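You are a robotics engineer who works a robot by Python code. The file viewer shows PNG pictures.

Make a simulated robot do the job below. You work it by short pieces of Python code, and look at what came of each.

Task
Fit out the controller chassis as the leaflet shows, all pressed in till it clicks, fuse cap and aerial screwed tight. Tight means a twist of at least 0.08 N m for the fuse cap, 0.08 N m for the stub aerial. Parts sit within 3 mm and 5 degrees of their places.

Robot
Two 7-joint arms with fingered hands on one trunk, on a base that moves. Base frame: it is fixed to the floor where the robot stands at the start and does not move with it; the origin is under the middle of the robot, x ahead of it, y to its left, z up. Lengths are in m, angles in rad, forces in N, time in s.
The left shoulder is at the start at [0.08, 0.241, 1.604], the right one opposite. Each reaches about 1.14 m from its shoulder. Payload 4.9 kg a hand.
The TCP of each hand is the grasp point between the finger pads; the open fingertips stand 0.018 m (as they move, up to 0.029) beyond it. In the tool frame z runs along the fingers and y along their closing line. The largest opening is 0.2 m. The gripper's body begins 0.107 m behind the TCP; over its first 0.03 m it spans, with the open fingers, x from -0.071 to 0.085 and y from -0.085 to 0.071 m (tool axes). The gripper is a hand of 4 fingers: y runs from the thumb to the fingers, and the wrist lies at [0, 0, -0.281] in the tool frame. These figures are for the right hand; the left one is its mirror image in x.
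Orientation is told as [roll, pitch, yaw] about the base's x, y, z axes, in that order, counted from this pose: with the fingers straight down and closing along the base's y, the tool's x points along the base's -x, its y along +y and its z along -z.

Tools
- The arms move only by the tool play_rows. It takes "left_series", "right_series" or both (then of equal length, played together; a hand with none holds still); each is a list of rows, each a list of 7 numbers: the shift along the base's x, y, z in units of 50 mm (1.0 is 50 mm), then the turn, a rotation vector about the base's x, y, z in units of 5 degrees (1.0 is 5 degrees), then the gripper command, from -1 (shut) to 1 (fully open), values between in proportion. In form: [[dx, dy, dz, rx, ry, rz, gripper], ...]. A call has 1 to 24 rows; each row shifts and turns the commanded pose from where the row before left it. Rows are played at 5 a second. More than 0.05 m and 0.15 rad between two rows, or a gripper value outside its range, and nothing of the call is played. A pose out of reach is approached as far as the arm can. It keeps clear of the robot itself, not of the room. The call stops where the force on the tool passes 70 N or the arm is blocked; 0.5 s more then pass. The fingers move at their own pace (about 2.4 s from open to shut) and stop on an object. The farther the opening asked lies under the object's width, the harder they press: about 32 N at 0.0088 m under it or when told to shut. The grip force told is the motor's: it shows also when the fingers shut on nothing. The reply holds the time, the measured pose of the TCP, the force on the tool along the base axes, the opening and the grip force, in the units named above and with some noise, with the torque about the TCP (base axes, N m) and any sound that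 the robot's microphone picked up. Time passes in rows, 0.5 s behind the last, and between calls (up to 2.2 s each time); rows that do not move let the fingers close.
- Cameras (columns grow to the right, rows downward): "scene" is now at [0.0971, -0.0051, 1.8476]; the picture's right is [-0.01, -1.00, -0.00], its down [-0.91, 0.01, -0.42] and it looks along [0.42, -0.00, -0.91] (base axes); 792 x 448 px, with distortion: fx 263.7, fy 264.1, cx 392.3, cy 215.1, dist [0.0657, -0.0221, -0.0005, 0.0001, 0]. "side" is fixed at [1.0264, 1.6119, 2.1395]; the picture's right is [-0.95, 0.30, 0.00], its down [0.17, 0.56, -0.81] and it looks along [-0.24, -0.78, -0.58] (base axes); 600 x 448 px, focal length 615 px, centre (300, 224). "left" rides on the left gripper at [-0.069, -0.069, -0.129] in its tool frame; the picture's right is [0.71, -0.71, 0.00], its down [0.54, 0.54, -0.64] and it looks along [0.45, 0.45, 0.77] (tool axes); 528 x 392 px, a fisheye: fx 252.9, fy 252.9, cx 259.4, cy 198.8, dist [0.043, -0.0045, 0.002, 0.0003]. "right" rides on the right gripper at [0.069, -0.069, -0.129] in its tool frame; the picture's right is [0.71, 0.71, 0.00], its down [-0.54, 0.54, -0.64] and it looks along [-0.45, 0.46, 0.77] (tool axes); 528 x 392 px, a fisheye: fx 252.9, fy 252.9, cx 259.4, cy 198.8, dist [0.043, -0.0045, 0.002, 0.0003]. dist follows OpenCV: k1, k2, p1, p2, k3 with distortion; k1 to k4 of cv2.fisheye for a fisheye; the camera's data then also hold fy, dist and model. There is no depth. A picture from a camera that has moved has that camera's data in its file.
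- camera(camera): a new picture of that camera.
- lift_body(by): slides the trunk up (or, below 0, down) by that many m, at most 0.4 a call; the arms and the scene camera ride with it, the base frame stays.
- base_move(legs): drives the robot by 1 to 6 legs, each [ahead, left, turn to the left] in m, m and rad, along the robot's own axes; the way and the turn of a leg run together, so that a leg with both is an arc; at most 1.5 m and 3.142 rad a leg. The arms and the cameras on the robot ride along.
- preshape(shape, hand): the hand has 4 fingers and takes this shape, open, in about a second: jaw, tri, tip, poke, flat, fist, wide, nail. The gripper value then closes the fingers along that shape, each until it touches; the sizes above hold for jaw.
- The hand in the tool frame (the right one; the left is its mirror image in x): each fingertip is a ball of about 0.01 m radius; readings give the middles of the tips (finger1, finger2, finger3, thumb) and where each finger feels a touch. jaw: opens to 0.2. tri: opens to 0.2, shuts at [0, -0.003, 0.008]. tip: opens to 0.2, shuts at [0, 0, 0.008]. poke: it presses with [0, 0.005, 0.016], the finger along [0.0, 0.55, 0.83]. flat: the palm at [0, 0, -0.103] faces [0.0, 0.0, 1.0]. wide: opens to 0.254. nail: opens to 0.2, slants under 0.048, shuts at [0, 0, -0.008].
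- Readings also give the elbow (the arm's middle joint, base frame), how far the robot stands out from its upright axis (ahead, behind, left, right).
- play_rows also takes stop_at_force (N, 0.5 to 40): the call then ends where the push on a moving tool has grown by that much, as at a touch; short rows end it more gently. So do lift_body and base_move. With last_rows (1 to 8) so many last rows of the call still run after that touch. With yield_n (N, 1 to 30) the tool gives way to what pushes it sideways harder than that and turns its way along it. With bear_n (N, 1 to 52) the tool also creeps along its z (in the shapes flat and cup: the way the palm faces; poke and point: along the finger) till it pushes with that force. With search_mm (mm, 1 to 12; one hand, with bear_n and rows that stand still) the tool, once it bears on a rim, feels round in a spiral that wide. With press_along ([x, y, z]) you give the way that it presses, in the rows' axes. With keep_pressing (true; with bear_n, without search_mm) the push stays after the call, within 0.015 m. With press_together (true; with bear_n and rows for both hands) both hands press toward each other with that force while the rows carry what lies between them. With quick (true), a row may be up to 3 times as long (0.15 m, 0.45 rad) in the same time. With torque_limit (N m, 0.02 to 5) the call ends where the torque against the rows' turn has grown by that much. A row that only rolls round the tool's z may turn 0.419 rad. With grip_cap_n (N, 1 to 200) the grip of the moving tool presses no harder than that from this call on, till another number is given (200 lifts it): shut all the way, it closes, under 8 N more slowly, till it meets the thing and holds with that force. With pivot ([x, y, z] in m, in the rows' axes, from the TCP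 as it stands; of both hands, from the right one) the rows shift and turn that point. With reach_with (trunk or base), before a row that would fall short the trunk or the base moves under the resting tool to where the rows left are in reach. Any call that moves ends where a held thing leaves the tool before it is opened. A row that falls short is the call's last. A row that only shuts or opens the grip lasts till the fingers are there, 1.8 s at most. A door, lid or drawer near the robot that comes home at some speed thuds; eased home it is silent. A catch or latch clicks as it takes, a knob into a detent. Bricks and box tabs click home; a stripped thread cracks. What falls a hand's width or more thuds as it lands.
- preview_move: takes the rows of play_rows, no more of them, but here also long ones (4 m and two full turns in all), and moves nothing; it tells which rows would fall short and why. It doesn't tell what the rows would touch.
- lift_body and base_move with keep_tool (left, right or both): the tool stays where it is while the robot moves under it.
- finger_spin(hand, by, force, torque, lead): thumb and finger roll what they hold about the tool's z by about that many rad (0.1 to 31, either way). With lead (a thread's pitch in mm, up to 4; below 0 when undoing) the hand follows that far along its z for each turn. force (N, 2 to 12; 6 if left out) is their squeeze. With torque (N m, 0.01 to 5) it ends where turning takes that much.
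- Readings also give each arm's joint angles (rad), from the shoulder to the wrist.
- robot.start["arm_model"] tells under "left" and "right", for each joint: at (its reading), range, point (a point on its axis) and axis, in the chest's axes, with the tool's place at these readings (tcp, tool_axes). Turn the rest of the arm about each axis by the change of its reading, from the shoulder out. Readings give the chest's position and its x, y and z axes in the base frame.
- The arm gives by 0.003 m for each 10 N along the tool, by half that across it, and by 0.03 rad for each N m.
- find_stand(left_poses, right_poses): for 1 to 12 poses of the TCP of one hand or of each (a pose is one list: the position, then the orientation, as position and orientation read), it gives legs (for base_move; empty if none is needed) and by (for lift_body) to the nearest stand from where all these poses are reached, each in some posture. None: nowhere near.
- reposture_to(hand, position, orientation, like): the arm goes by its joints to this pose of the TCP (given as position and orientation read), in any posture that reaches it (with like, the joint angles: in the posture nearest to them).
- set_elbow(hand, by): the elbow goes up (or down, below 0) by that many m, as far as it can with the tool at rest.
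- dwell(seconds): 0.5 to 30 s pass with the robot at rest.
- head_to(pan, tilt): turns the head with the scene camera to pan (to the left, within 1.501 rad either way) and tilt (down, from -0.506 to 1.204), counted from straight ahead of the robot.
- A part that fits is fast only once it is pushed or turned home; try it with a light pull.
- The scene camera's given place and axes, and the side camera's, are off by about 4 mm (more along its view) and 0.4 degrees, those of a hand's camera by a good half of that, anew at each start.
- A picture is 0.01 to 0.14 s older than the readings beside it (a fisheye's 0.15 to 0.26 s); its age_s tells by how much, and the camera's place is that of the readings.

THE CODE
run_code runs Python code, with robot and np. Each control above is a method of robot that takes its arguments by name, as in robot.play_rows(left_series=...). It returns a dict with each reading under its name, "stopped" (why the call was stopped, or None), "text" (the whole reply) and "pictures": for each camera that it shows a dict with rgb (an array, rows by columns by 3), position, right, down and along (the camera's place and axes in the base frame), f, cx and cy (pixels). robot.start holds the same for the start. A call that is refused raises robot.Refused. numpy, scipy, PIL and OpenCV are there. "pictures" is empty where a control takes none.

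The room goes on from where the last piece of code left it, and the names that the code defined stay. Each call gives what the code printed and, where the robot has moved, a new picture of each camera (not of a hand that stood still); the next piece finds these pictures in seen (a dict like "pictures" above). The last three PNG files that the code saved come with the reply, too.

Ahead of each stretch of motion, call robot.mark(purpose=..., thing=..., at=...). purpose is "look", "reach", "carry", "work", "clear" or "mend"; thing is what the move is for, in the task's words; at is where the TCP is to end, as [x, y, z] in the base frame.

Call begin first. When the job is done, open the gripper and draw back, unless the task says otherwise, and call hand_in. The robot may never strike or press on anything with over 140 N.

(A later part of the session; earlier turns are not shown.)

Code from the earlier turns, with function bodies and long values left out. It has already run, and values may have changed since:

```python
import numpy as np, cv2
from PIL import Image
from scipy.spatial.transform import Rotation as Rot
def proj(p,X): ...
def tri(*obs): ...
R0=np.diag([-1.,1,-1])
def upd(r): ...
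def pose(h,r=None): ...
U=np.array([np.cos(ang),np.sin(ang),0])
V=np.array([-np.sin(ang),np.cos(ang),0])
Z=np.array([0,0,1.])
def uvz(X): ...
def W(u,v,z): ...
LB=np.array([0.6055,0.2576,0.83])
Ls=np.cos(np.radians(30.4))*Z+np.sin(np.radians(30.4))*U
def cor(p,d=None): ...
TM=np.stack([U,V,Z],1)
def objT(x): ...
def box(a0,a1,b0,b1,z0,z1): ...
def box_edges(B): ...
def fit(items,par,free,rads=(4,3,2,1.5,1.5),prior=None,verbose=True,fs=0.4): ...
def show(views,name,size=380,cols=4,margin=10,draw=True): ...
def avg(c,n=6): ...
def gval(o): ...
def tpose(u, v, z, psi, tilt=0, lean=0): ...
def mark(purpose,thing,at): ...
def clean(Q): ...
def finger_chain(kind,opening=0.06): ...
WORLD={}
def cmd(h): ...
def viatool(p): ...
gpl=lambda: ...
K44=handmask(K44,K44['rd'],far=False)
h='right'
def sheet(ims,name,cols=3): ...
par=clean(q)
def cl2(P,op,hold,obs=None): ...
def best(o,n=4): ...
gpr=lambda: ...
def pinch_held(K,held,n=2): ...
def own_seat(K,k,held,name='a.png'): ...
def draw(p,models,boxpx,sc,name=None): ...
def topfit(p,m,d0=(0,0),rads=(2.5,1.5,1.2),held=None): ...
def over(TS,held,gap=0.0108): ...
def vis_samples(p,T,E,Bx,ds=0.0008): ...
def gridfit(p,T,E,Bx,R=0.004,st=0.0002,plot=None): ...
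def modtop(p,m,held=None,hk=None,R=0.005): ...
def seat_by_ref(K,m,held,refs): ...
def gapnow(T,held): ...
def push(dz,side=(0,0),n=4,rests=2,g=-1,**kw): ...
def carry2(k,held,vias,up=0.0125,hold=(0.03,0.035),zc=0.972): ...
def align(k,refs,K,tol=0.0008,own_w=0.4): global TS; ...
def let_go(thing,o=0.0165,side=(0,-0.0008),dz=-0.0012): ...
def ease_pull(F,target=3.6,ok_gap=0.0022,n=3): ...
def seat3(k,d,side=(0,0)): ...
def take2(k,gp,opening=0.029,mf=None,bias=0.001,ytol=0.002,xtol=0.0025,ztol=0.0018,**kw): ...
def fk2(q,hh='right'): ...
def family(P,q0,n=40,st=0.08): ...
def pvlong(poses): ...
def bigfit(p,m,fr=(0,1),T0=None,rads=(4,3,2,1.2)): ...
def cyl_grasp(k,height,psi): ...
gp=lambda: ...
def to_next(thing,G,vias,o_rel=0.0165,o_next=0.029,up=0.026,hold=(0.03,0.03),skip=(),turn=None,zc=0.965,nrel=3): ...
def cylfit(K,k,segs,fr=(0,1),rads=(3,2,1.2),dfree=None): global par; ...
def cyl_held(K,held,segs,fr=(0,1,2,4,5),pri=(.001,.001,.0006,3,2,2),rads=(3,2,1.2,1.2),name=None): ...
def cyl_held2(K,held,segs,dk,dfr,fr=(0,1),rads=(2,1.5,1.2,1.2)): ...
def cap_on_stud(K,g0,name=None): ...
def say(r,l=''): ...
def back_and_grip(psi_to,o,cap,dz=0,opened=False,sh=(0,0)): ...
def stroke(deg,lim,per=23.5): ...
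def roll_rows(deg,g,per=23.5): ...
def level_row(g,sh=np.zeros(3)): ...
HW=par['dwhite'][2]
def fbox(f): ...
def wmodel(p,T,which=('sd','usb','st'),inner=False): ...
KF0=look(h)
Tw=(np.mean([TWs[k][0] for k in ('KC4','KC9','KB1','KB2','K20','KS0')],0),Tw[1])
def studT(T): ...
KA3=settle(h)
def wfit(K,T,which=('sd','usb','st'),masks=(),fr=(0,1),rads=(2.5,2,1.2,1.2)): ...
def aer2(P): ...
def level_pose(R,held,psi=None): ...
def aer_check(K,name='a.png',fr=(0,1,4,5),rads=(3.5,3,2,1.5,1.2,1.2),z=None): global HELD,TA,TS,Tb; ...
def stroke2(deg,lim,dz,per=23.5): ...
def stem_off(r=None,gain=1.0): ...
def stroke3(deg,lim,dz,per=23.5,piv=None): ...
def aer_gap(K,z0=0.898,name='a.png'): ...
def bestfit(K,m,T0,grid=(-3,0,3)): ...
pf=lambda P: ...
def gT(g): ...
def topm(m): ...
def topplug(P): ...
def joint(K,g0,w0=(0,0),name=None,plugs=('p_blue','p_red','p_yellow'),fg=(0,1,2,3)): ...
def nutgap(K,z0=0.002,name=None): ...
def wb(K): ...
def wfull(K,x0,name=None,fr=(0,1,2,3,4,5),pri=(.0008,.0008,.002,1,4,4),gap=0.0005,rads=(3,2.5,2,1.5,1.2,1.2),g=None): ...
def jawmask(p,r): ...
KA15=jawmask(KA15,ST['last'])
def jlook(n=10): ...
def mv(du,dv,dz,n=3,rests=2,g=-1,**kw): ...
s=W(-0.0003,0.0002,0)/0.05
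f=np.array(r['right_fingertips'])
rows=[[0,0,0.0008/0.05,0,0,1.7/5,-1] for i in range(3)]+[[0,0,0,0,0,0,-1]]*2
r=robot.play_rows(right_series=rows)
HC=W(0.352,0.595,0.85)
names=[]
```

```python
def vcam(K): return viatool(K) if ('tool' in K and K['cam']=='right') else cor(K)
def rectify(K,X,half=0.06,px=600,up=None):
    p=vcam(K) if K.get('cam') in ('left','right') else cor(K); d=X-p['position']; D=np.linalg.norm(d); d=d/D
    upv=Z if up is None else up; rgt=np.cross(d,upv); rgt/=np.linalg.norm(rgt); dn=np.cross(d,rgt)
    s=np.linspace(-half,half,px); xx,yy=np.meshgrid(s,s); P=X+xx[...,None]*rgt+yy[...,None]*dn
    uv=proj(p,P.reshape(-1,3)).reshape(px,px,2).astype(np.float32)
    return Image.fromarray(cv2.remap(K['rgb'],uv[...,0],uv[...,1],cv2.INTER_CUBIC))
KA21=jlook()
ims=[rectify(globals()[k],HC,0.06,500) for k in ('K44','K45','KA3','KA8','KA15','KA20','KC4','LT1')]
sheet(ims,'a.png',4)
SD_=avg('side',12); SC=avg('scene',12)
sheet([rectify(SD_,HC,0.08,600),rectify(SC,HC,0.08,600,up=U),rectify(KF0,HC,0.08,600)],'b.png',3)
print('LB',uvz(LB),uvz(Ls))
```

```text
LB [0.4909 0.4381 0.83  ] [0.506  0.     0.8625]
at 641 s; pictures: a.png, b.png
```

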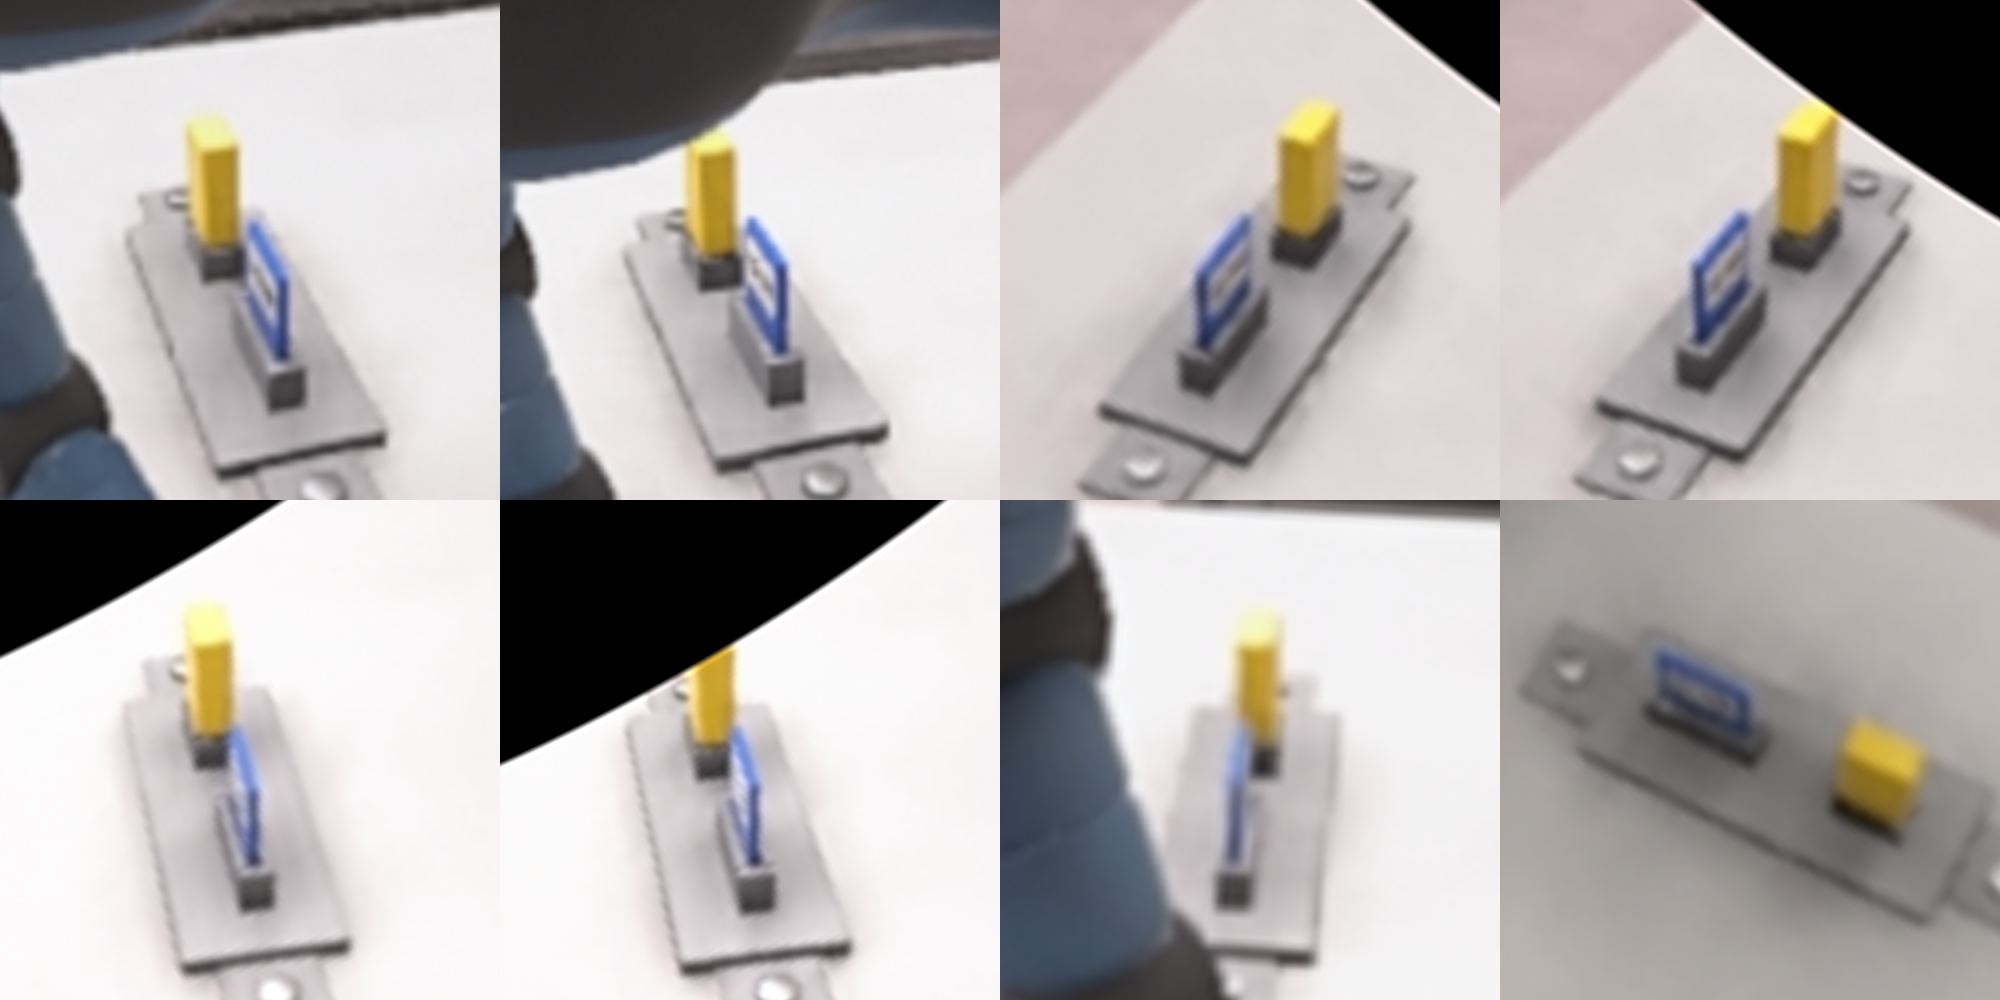

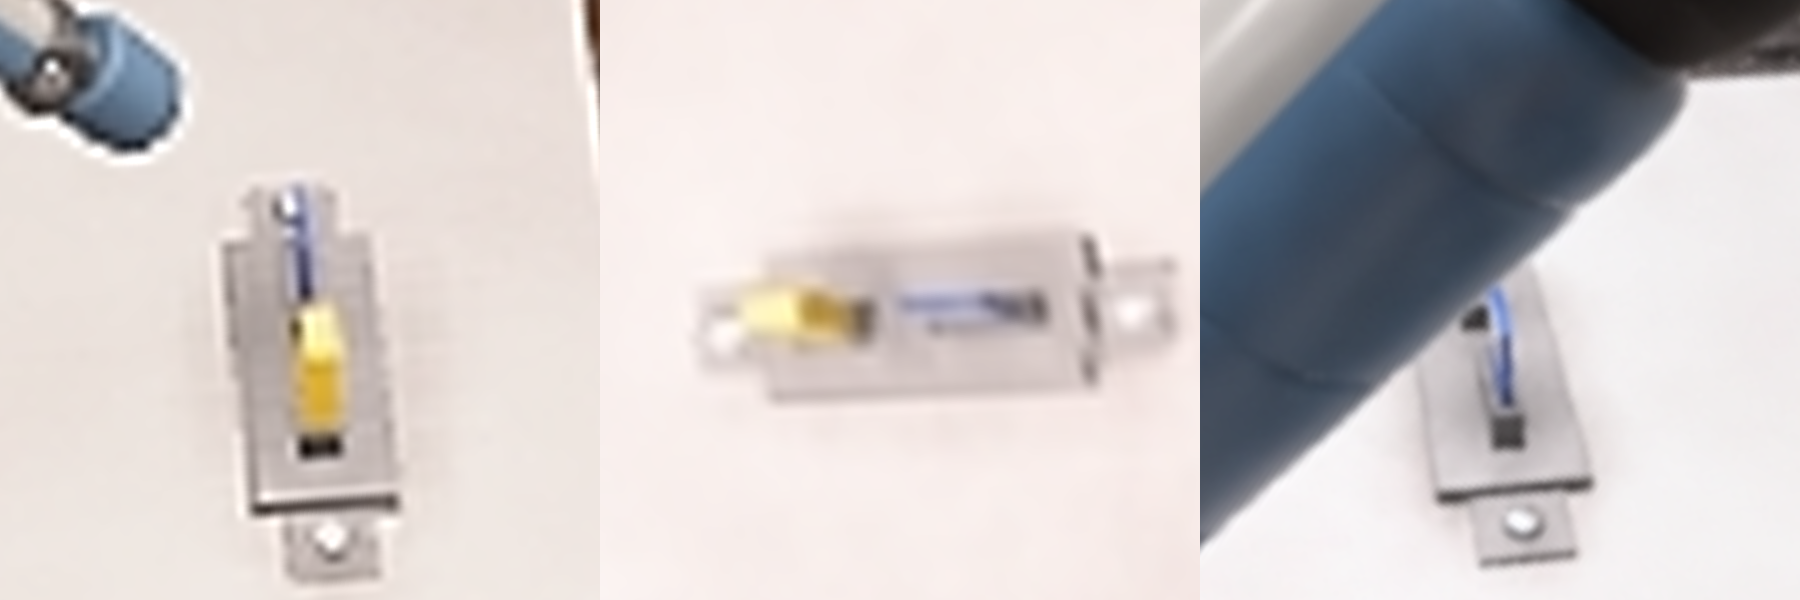

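```python
def leaf(K,a0,a1,b0,b1,ppm=6000):
    p=vcam(K); aa=np.linspace(a0,a1,int(abs(a1-a0)*ppm)); bb=np.linspace(b1,b0,int(abs(b1-b0)*ppm)); A,B=np.meshgrid(aa,bb)
    P=LB+A[...,None]*V+B[...,None]*Ls; uv=proj(p,P.reshape(-1,3)).reshape(*A.shape,2).astype(np.float32)
    return Image.fromarray(cv2.remap(K['rgb'],uv[...,0],uv[...,1],cv2.INTER_CUBIC))
X10=LB+0.05*V+0.05*Ls; cands=[]
for k,v in list(globals().items()):
    if isinstance(v,dict) and 'rgb' in v and 'position' in v and v.get('cam') in ('left','right') and len(k)>1:
        try:
            p=vcam(v); d=np.linalg.norm(p['position']-X10); c=proj(p,X10)
            if 25<c[0]<505 and 20<c[1]<310 and (X10-p['position'])@p['along']>0 and d<0.36:
                m=v.get('mask'); vis=(m is None) or not m[int(c[1]),int(c[0])]
                if vis: cands.append((round(float(d),3),k))
        except Exception: pass
cands.sort(); print(cands)
sheet([leaf(globals()[k],0.105,-0.005,0,0.10,5500) for d,k in cands[:6]],'a.png',3)
sheet([leaf(globals()[k],0.0,-0.21,0,0.10,7000) for k in ('KM1','KM2')],'b.png',1)
```

```text
[(0.243, 'LBp'), (0.262, 'K7'), (0.262, 'V7'), (0.272, 'K6'), (0.291, 'LA'), (0.293, 'K5'), (0.293, 'K5m'), (0.293, 'TC'), (0.325, 'KA19'), (0.337, 'KF0'), (0.338, 'KC9'), (0.339, 'K0'), (0.347, 'K21')]
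at 641 s; pictures: a.png, b.png
```

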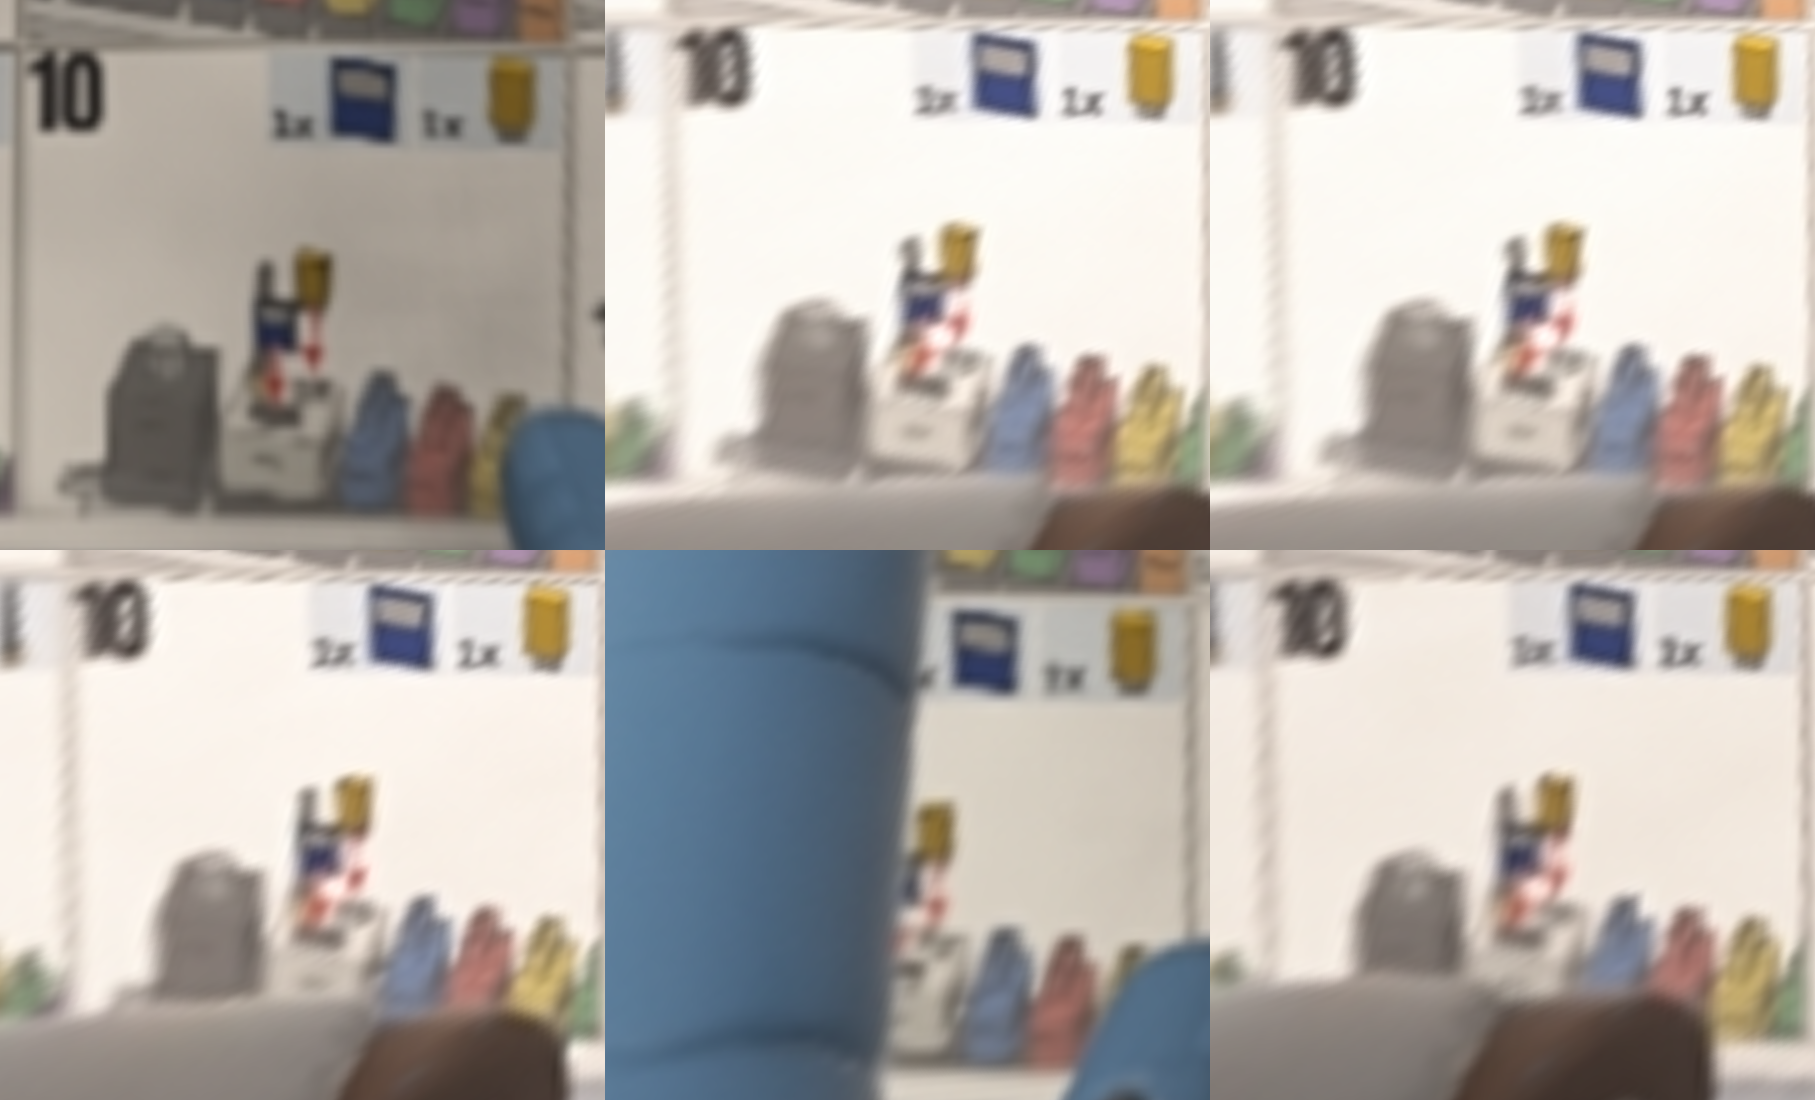

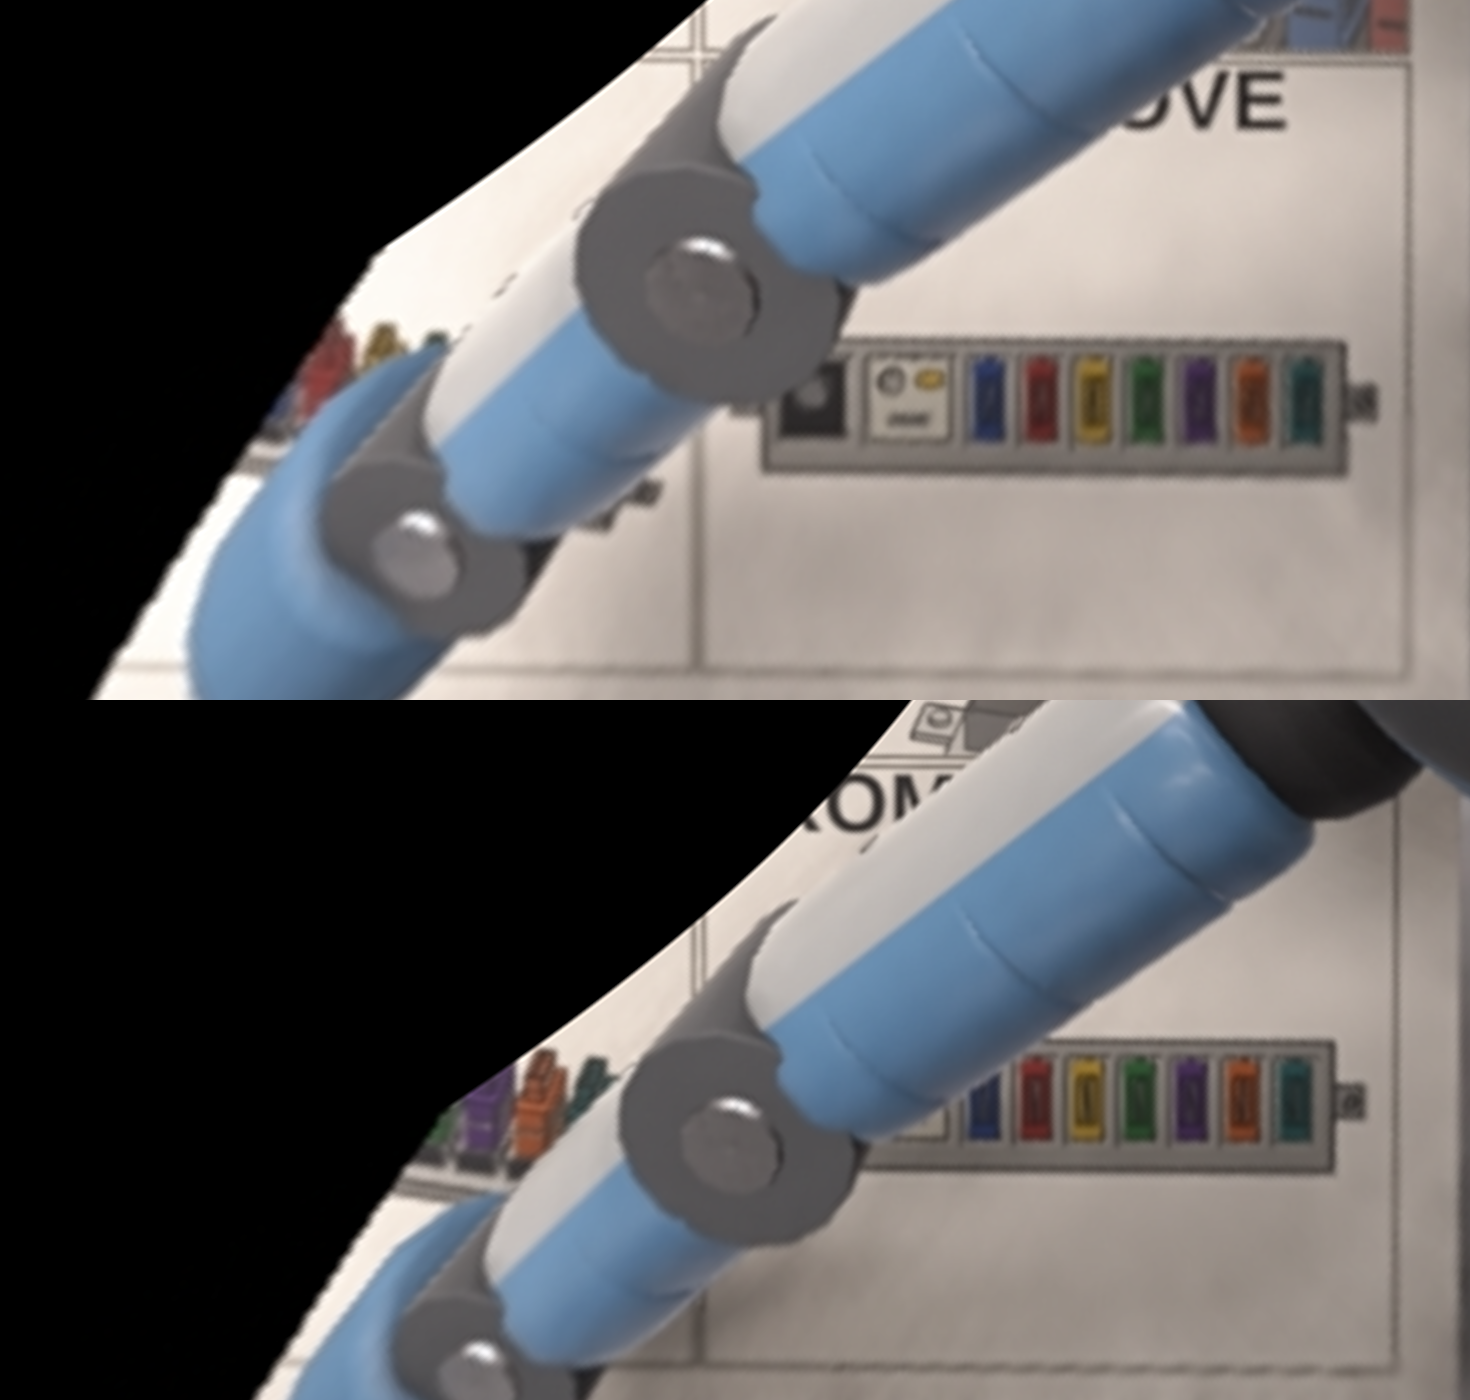

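```python
def rray(K,X,xy,half=0.06,px=500):
    p=vcam(K); d=X-p['position']; d=d/np.linalg.norm(d); rgt=np.cross(d,Z); rgt/=np.linalg.norm(rgt); dn=np.cross(d,rgt)
    P=X+(xy[0]/(px-1)*2-1)*half*rgt+(xy[1]/(px-1)*2-1)*half*dn; return p,proj(p,P)
pts={'sd_top_near':((283,272),(200,270),(254,287)),'sd_top_far':((255,224),(246,214),(238,229)),'sdp_bot':((287,408),(197,391),(256,411)),'sdp_top':((287,370),(197,360),(256,378)),
'usb_top':((212,133),(310,118),(208,122)),'usb_bot':((220,245),(296,236),(213,238)),'usbp_bot':((221,281),(293,267),(212,268)),'pl_fr':((218,470),(100,405),(183,463)),'pl_br':((385,432),(248,455),(350,440))}
for k,v in pts.items():
    X,res=tri(*[rray(K,HC,xy) for K,xy in zip((K44,KA3,KA15),v)]); print(k,uvz(X),res)
```

```text
sd_top_near [0.3505 0.5712 0.8595] [array([ 2., -0.]), array([ 0.7, -0. ]), array([-0.1,  1.8])]
sd_top_far [0.3509 0.5938 0.8589] [array([1.9, 0.6]), array([ 1.3, -0.5]), array([0.1, 1.8])]
sdp_bot [0.3506 0.5677 0.8239] [array([2.1, 0.5]), array([ 1.1, -0.2]), array([-0.1,  1.9])]
sdp_top [0.3507 0.5682 0.8342] [array([2.1, 0. ]), array([ 0.8, -0. ]), array([-0.1,  1.9])]
usb_top [0.3505 0.6311 0.864 ] [array([1.9, 0.4]), array([ 1. , -0.4]), array([-0.1,  1.7])]
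usb_bot [0.3504 0.6242 0.8324] [array([ 1.7, -0.5]), array([0.5, 0.1]), array([0. , 1.9])]
usbp_bot [0.35   0.6237 0.822 ] [array([2. , 0.2]), array([ 0.6, -0. ]), array([-0.4,  1.8])]
pl_fr [0.3307 0.5558 0.8213] [array([2., 1.]), array([ 0.9, -0.2]), array([-0.4,  1.4])]
pl_br [0.3703 0.5551 0.8225] [array([2. , 0.8]), array([ 1.2, -0.1]), array([-0.2,  1.6])]
at 641 s; pictures: none, as the robot has not moved
```

```python
par['dsd']=np.array([0.003,0.024,0.0385]); par['dsp']=np.array([0.0076,0.029,0.0125,0.003]); par['dusb']=np.array([0.049,0.009,0.017,0.0115,0.043,0.0]); par['dup']=np.array([0.009,0.017,0.0105]); par['dpl']=np.array([0.02,-0.0275,0.0725])
def hboxes(P):
    s=P['dsd']; sp=P['dsp']; u_=P['dusb']; up=P['dup']; pl=P['dpl']; z0=sp[3]
    return dict(card=box(-s[0]/2,s[0]/2,-s[1]/2,s[1]/2,sp[2],s[2]),sp=box(-sp[0]/2,sp[0]/2,-sp[1]/2,sp[1]/2,z0,sp[2]),
      usb=box(u_[5]-u_[1]/2,u_[5]+u_[1]/2,u_[0]-u_[2]/2,u_[0]+u_[2]/2,u_[3],u_[4]),up=box(u_[5]-up[0]/2,u_[5]+up[0]/2,u_[0]-up[1]/2,u_[0]+up[1]/2,z0,up[2]),pl=box(-pl[0],pl[0],pl[1],pl[2],0,z0))
def hmodel(keys=('card','sp','usb','up','pl'),occ=None):
    def mf(P):
        B=hboxes(P); E=[]
        for k in keys: E+=box_edges(B[k])
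        return E,[B[k] for k in (occ or keys)]
    return mf
HV=['K44','K46','KA3','KA8','KA15','KC4','KA6']
P=dict(par); items=[]; fre={}
for k in HV:
    P['h'+k]=np.array([0.3505,0.5825,0.8226,0,0,0.]); pf=(lambda k:lambda P:objT(P['h'+k]))(k); p=viatool(globals()[k])
    best_=None
    for du in (-0.002,0,0.002):
        for dz in (-0.002,0,0.002):
            try:
                q1=fit([(p,pf,hmodel())],dict(P,**{'h'+k:P['h'+k]+[du,0,dz,0,0,0]}),{'h'+k:[0,2]},rads=(2.5,2,1.5),verbose=False); sc_=q1['_res'][0][0]/(0.15+q1['_res'][0][1])
                if best_ is None or sc_>best_[0]: best_=(sc_,q1['h'+k],q1['_res'])
            except Exception: pass
    P['h'+k]=best_[1]; print(k,best_[1].round(4),best_[2]); items.append((p,pf,hmodel())); fre['h'+k]=[0,2,3]
fre.update(dsd=[0,1,2],dsp=[0,1,2,3],dusb=[0,1,2,3,4,5],dup=[0,1,2],dpl=[0,1,2])
qh=fit(items,P,fre,rads=(2,1.5,1.2,1.2),verbose=False)
for k in fre: print(k,qh[k].round(4))
print(qh['_res']); show([(p,[(pf(qh),mf(qh))]) for p,pf,mf in items],'a.png',480,cols=4,margin=4)
```

```text
K44 [0.3521 0.5825 0.819  0.     0.     0.    ] [(269, 0.44)]
K46 [0.3515 0.5825 0.819  0.     0.     0.    ] [(249, 0.43)]
KA3 [0.3481 0.5825 0.8171 0.     0.     0.    ] [(200, 0.42)]
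KA8 [0.3477 0.5825 0.8179 0.     0.     0.    ] [(206, 0.39)]
KA15 [0.3505 0.5825 0.8215 0.     0.     0.    ] [(219, 0.42)]
KC4 [0.3505 0.5825 0.8192 0.     0.     0.    ] [(122, 0.29)]
KA6 [0.347  0.5825 0.8173 0.     0.     0.    ] [(209, 0.41)]
hK44 [0.3514 0.5825 0.8187 0.2534 0.     0.    ]
hK46 [0.3512 0.5825 0.8187 0.3643 0.     0.    ]
hKA3 [0.3481 0.5825 0.8171 0.252  0.     0.    ]
hKA8 [0.3476 0.5825 0.8179 0.2342 0.     0.    ]
hKA15 [0.3501 0.5825 0.8188 0.6701 0.     0.    ]
hKC4 [ 0.3501  0.5825  0.8186 -0.1158  0.      0.    ]
hKA6 [0.3476 0.5825 0.817  0.0984 0.     0.    ]
dsd [0.0028 0.0233 0.0382]
dsp [0.0084 0.0311 0.016  0.0046]
dusb [  0.0475   0.009    0.0175 -11.7112   0.0444   0.0002]
dup [0.0114 0.0188 0.0168]
dpl [ 0.0204 -0.0286  0.0717]
[(250, 0.26), (235, 0.32), (235, 0.24), (336, 0.44), (200, 0.29), (414, 0.62), (290, 0.43)]
at 641 s; pictures: a.png
```

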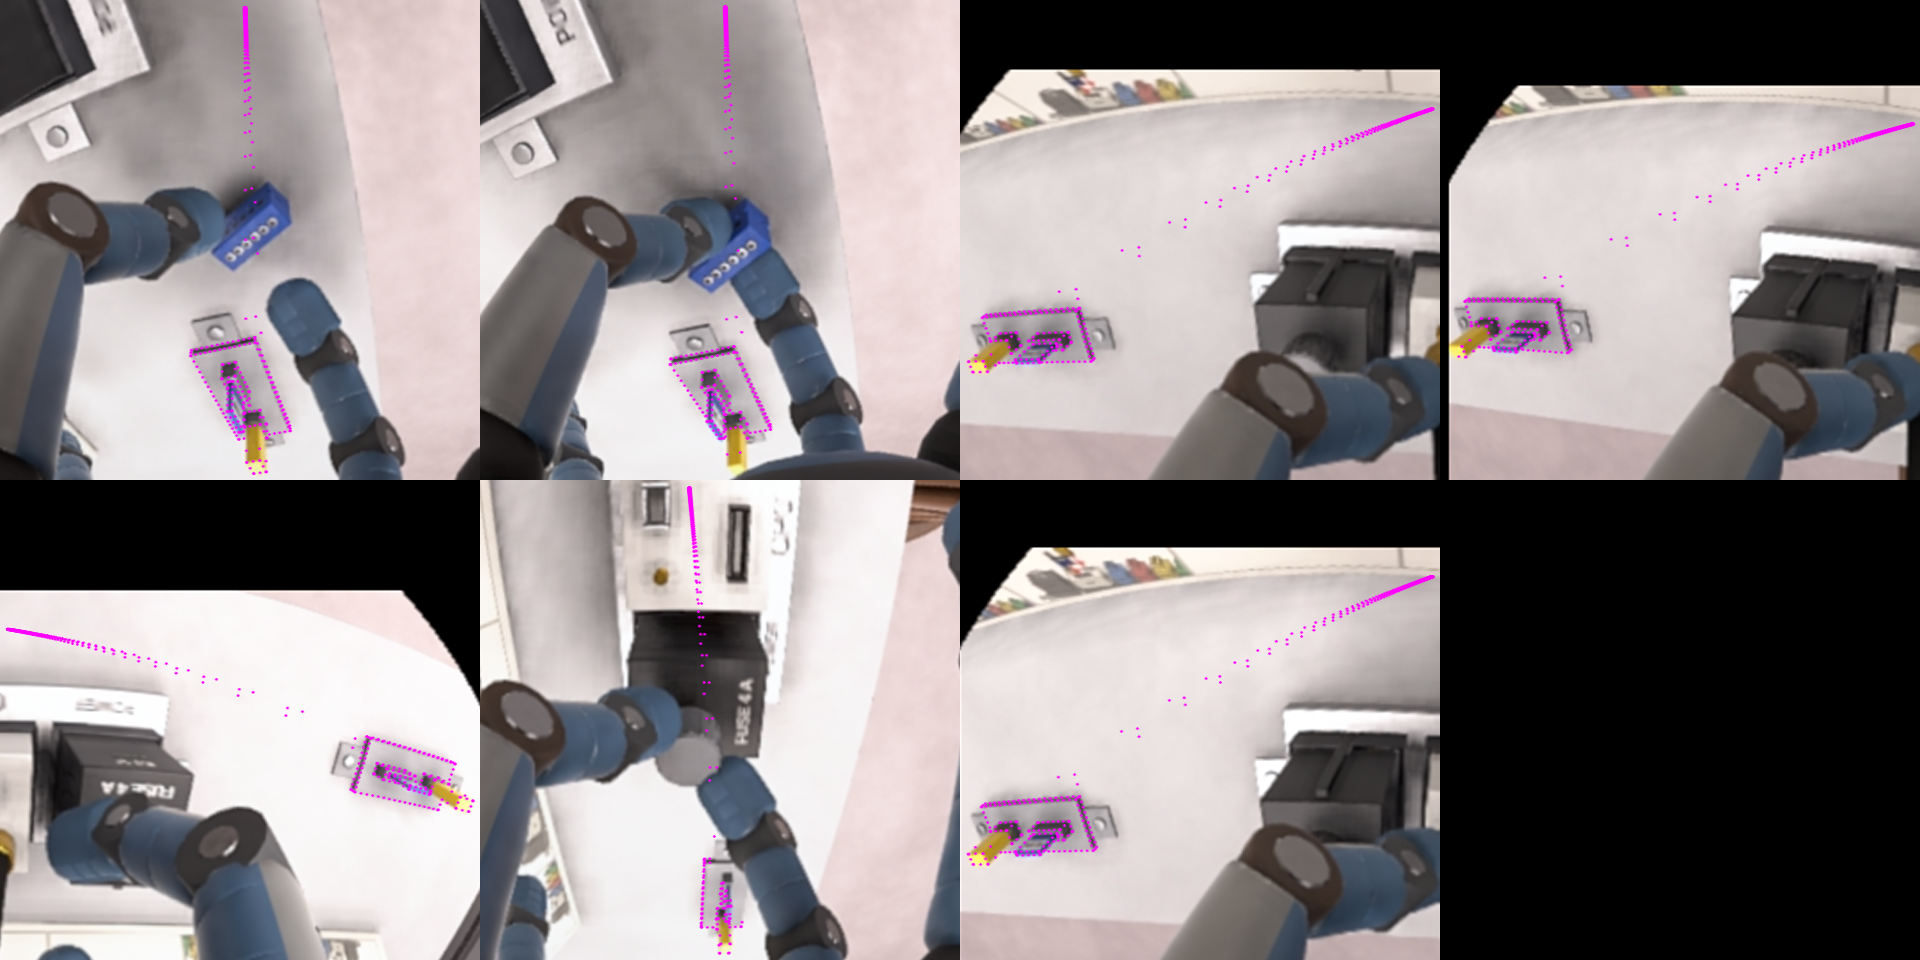

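```python
P=dict(clean(qh)); P['dusb']=qh['dusb'].copy(); P['dusb'][3]=0.0172
for k in HV:
    x=qh['h'+k].copy(); c=uvz(viatool(globals()[k])['position']); d=x[:3]+[0,0.02,0.02]-c; x[:3]+=d*(0.8226-x[2])/d[2]; P['h'+k]=x; fre['h'+k]=[0,1,3]
fre['dusb']=[0,1,2,4,5]
qh=fit(items,P,fre,rads=(2,1.5,1.2,1.2),verbose=False)
for k in fre: print(k,qh[k].round(4))
print(qh['_res']); show([(p,[(pf(qh),mf(qh))]) for p,pf,mf in items],'a.png',480,cols=4,margin=4)
```

```text
hK44 [0.3499 0.5778 0.8226 0.2325 0.     0.    ]
hK46 [0.3493 0.5771 0.8226 0.3875 0.     0.    ]
hKA3 [0.351  0.5771 0.8226 0.2184 0.     0.    ]
hKA8 [0.3502 0.5776 0.8226 0.0782 0.     0.    ]
hKA15 [0.3493 0.5783 0.8226 0.6565 0.     0.    ]
hKC4 [ 0.3507  0.5777  0.8226 -0.1826  0.      0.    ]
hKA6 [0.3507 0.5768 0.8226 0.1693 0.     0.    ]
dsd [0.0028 0.0228 0.0376]
dsp [0.0081 0.0303 0.0158 0.0045]
dusb [0.0461 0.009  0.0163 0.0172 0.0437 0.0003]
dup [0.0112 0.0177 0.0167]
dpl [ 0.02   -0.0279  0.0704]
[(276, 0.21), (263, 0.26), (206, 0.18), (208, 0.19), (217, 0.27), (119, 0.22), (214, 0.2)]
at 641 s; pictures: a.png
```

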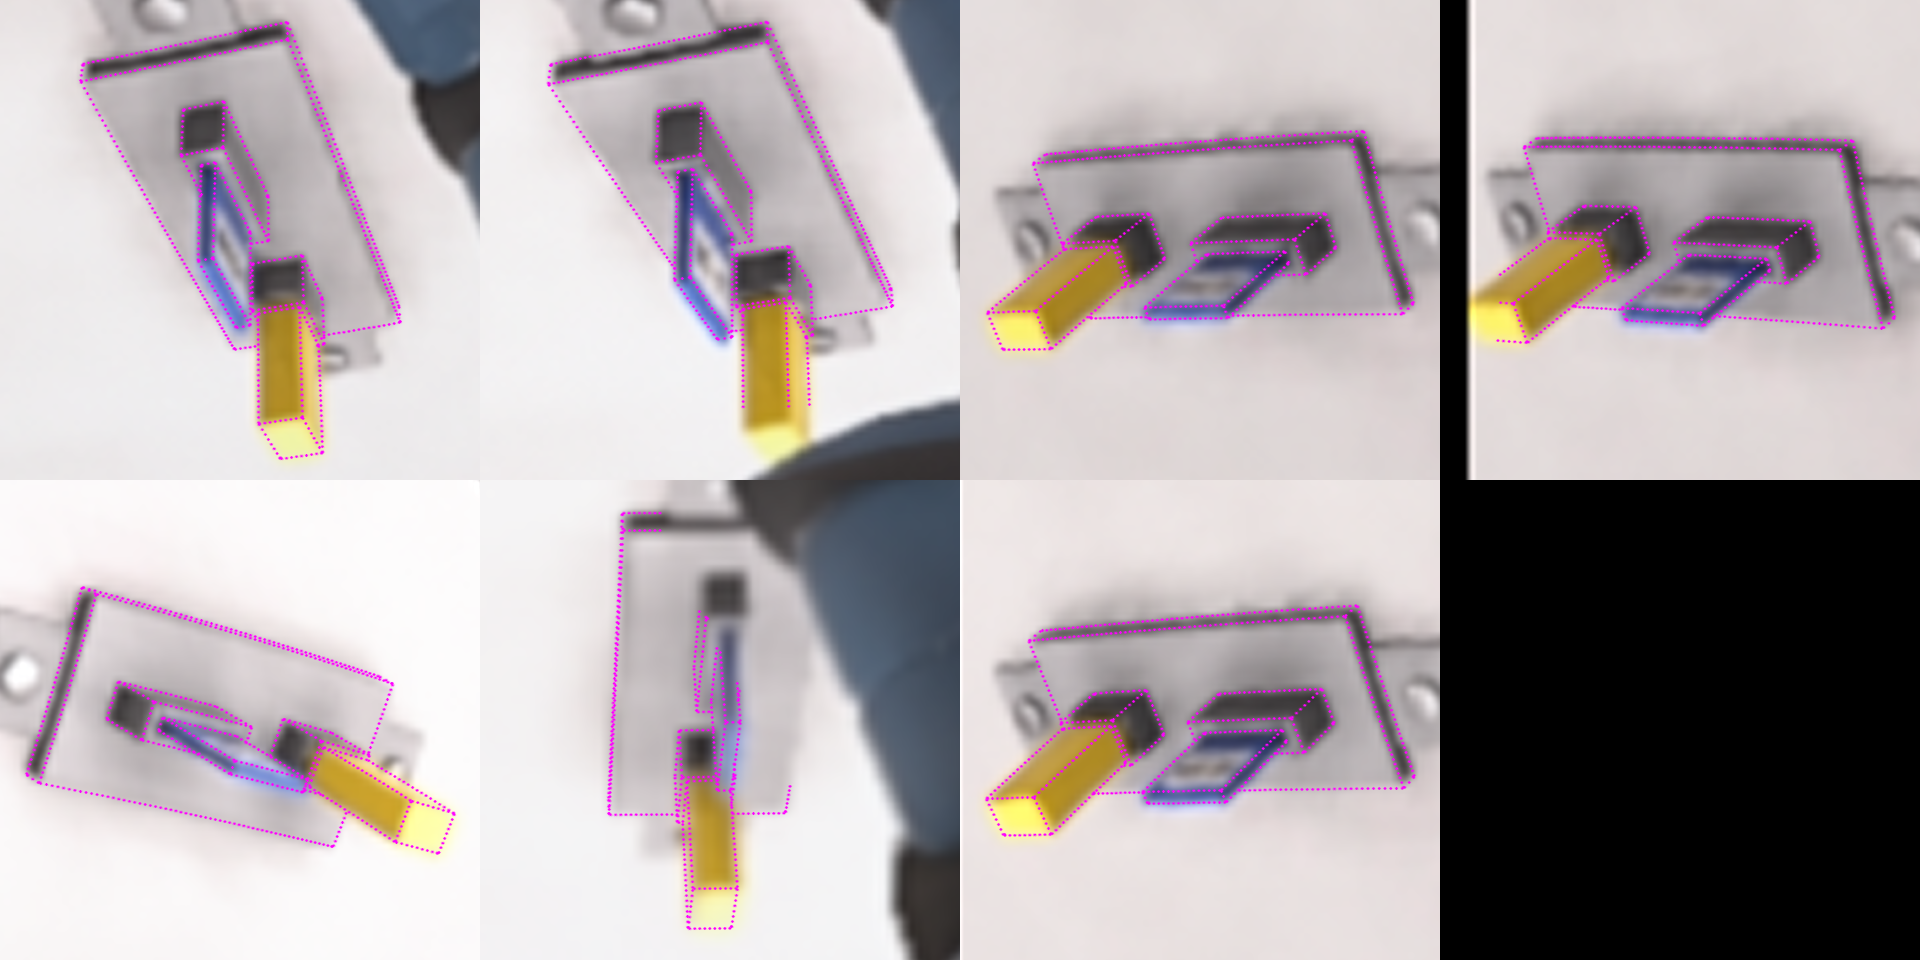

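```python
for k in ('dsd','dsp','dusb','dup','dpl'): par[k]=qh[k].copy()
par['hold']=np.array([0.3502,0.5776,0.8226,0.2,0,0.])
TWn=(Tw[0]+W(-0.0008,-0.0004,0),Tw[1])
AER=(W(0.3942,0.3026,0.8955),TM.copy())
WORLD['aerial']=(AER,[box(-.0085,.0085,-.0085,.0085,0,.018),box(-.0058,.0058,-.0058,.0058,0.018,.087)])
WORLD['white']=(TWn,[box(-.0287,.0323,-.0292,.0292,0,HW),fbox(par['fsd']),box(0.011,0.020,-0.0225,-0.005,HW,HW+0.009)])
B=hboxes(par); TH=objT(par['hold']); WORLD['holder']=(TH,[B['pl'],B['sp'],B['up']]); WORLD['card']=(TH,[B['card']]); WORLD['dongle']=(TH,[B['usb']])
def obs(skip=()): return [(n+'%d'%i,T,b) for n,(T,Bs) in WORLD.items() if n not in skip and n!='leafback' for i,b in enumerate(Bs)]
print(finger_chain('p',0.009).round(4),finger_chain('hold').round(4))
UP=TWn[0]+TWn[1]@np.array([0.0155,-0.0138,HW]); SP=TWn[0]+TWn[1]@np.array([-0.0141,0,HW]); print(uvz(UP),uvz(SP))
def pinch_pose(X,psi,tilt=0,lean=0):
    R=tpose(0,0,0,psi,tilt,lean)[1]; return (X-R@np.array([0,0,0.008]),R)
for zp in (0.9245,0.9285):
  for tl,ln in ((0,0),(3,0),(-3,0),(0,3),(0,-3)):
    P_=pinch_pose(np.array([UP[0],UP[1],zp]),-90,tl,ln); print(zp,tl,ln,uvz(P_[1][:,0]).round(2),best(cl2(P_,0.007,True,obs(('dongle',))),5),'|',best(cl2(P_,0.020,False,obs(('dongle',))),3))
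WORLD2=dict(WORLD); 
for zp in (0.919,0.922):
    P_=pinch_pose(np.array([SP[0],SP[1],zp]),0); ob=obs(('card',))+[('dongle_in',(UP,TM),box(-.0045,.0045,-.0085,.0085,0.01,0.039))]; print('sd',zp,best(cl2(P_,0.022,True,ob),6),'|',best(cl2(P_,0.032,False,ob),4))
def p6(P): return [*map(float,P[0]),*map(float,Rot.from_matrix(P[1]@R0.T).as_euler('xyz'))]
ps=[tpose(0.35,0.624,0.868,-90),tpose(0.35,0.624,1.02,-90),tpose(0.35,0.578,0.862,0),tpose(0.395,0.274,0.936,-90),tpose(0.366,0.288,0.93,0)]
print(robot.find_stand(right_poses=[p6(P_) for P_ in ps])['text'])
```

```text
[[ 0.0145  0.008 ]
 [ 0.0308 -0.0185]
 [ 0.0626 -0.0473]
 [ 0.055  -0.12  ]] [[ 0.1155  0.007 ]
 [ 0.11   -0.022 ]
 [ 0.092  -0.061 ]
 [ 0.055  -0.12  ]]
[0.3955 0.2743 0.8955] [0.3659 0.2881 0.8955]
0.9245 0 0 [0. 1. 0.] {'p_yellow0': -1.9, 'cap0': 7.1, 'black0': 8.8, 'yellow1': 11.3, 'white2': 12.0} | {'white1': 9.8, 'aerial0': 14.8, 'white2': 15.3}
0.9245 3 0 [0.   1.   0.05] {'p_yellow0': -8.0, 'yellow1': 5.3, 'cap0': 8.3, 'white2': 12.0, 'white1': 12.6} | {'p_green0': 9.5, 'white1': 9.8, 'aerial0': 14.8}
0.9245 -3 0 [ 0.    1.   -0.05] {'black0': 3.3, 'p_yellow0': 4.1, 'cap0': 6.2, 'white2': 12.0, 'white1': 12.6} | {'white1': 9.8, 'aerial0': 14.8, 'white2': 15.3}
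0.9245 0 3 [0. 1. 0.] {'p_yellow0': -1.9, 'cap0': 7.1, 'black0': 8.8, 'yellow1': 11.3, 'white2': 11.3} | {'white1': 10.8, 'white2': 14.5, 'aerial0': 15.3}
0.9245 0 -3 [0. 1. 0.] {'p_yellow0': -1.9, 'cap0': 7.1, 'black0': 8.8, 'yellow1': 11.3, 'white2': 11.3} | {'white1': 8.8, 'aerial0': 14.4, 'white2': 14.5}
0.9285 0 0 [0. 1. 0.] {'p_yellow0': 2.1, 'cap0': 8.1, 'black0': 12.6, 'aerial1': 13.4, 'aerial0': 15.1} | {'white1': 13.7, 'aerial1': 15.9, 'aerial0': 16.8}
0.9285 3 0 [0.   1.   0.05] {'p_yellow0': -4.0, 'yellow1': 9.3, 'cap0': 9.6, 'aerial1': 13.4, 'aerial0': 15.1} | {'p_green0': 13.5, 'white1': 13.7, 'aerial1': 15.9}
0.9285 -3 0 [ 0.    1.   -0.05] {'black0': 6.9, 'cap0': 6.9, 'p_yellow0': 8.1, 'aerial1': 13.4, 'aerial0': 15.1} | {'white1': 13.7, 'aerial1': 15.9, 'aerial0': 16.8}
0.9285 0 3 [0. 1. 0.] {'p_yellow0': 2.1, 'cap0': 8.1, 'black0': 12.6, 'aerial1': 13.4, 'white2': 15.0} | {'white1': 14.7, 'aerial1': 15.9, 'aerial0': 17.4}
0.9285 0 -3 [0. 1. 0.] {'p_yellow0': 2.1, 'cap0': 8.1, 'black0': 12.6, 'aerial1': 13.4, 'aerial0': 14.7} | {'white1': 12.6, 'aerial1': 15.9, 'aerial0': 16.3}
sd 0.919 {'white1': 4.8, 'aerial0': 10.5, 'aerial1': 12.4, 'white0': 13.5, 'dongle_in': 14.7, 'p_blue0': 14.8} | {'white1': 7.5, 'aerial0': 10.8, 'p_blue0': 10.8, 'black0': 12.3}
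sd 0.922 {'white1': 7.6, 'aerial0': 11.5, 'aerial1': 12.4, 'dongle_in': 14.7, 'p_blue0': 16.4, 'white0': 16.5} | {'white1': 9.9, 'aerial0': 11.7, 'p_blue0': 12.5, 'aerial1': 13.2}
legs: [[0.0, 0.225, 0.0]]
by: -0.1
at 641 s; pictures: scene, side
```

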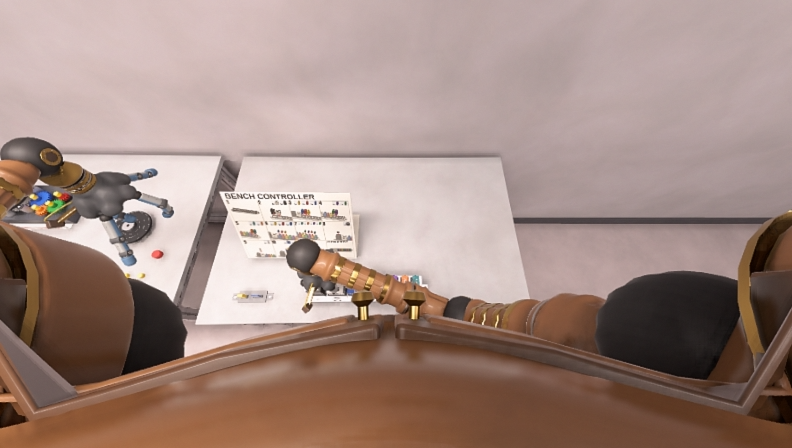

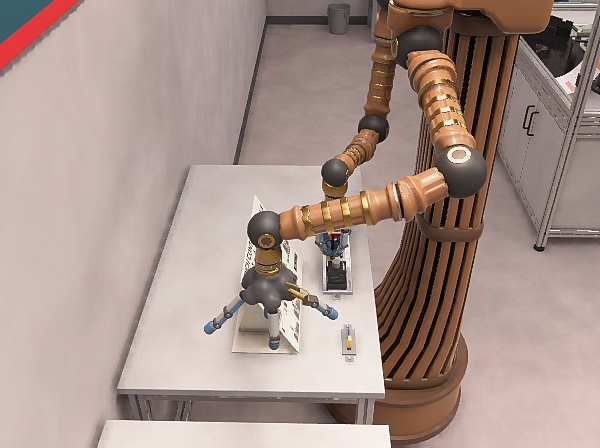

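```python
a=(cmd(h)[0],pose(h)[1])
for sh in (0.15,0.19,0.225,0.26):
    path=[a,tpose(0.394,0.302,1.015,-90),tpose(0.35,0.624-sh,0.95,-90),tpose(0.35,0.624-sh,0.868,-90),tpose(0.35,0.624-sh,1.03,-90),tpose(0.395,0.274-sh,1.03,-90),tpose(0.395,0.274-sh,0.936,-90),tpose(0.395,0.274-sh,1.02,-90),tpose(0.35,0.578-sh,0.95,0),tpose(0.35,0.578-sh,0.86,0),tpose(0.35,0.578-sh,0.98,0),tpose(0.366,0.288-sh,0.98,0),tpose(0.366,0.288-sh,0.93,0)]
    print(sh,pvlong(path)[:330].replace('\n',' | '))
```

```text
0.15 every row is in reach | right fingertips at the last pose, as now bent (base frame): [[0.377, 0.018, 0.922], [0.395, 0.027, 0.922], [0.403, 0.009, 0.923], [0.386, 0.001, 0.922]]
0.19 every row is in reach | right fingertips at the last pose, as now bent (base frame): [[0.364, -0.02, 0.922], [0.382, -0.011, 0.922], [0.39, -0.029, 0.923], [0.373, -0.037, 0.922]]
0.225 every row is in reach | right fingertips at the last pose, as now bent (base frame): [[0.353, -0.053, 0.922], [0.371, -0.044, 0.922], [0.379, -0.062, 0.923], [0.362, -0.07, 0.922]]
0.26 every row is in reach | right fingertips at the last pose, as now bent (base frame): [[0.342, -0.086, 0.922], [0.36, -0.078, 0.922], [0.368, -0.095, 0.923], [0.351, -0.103, 0.922]]
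at 641 s; pictures: scene, side
```

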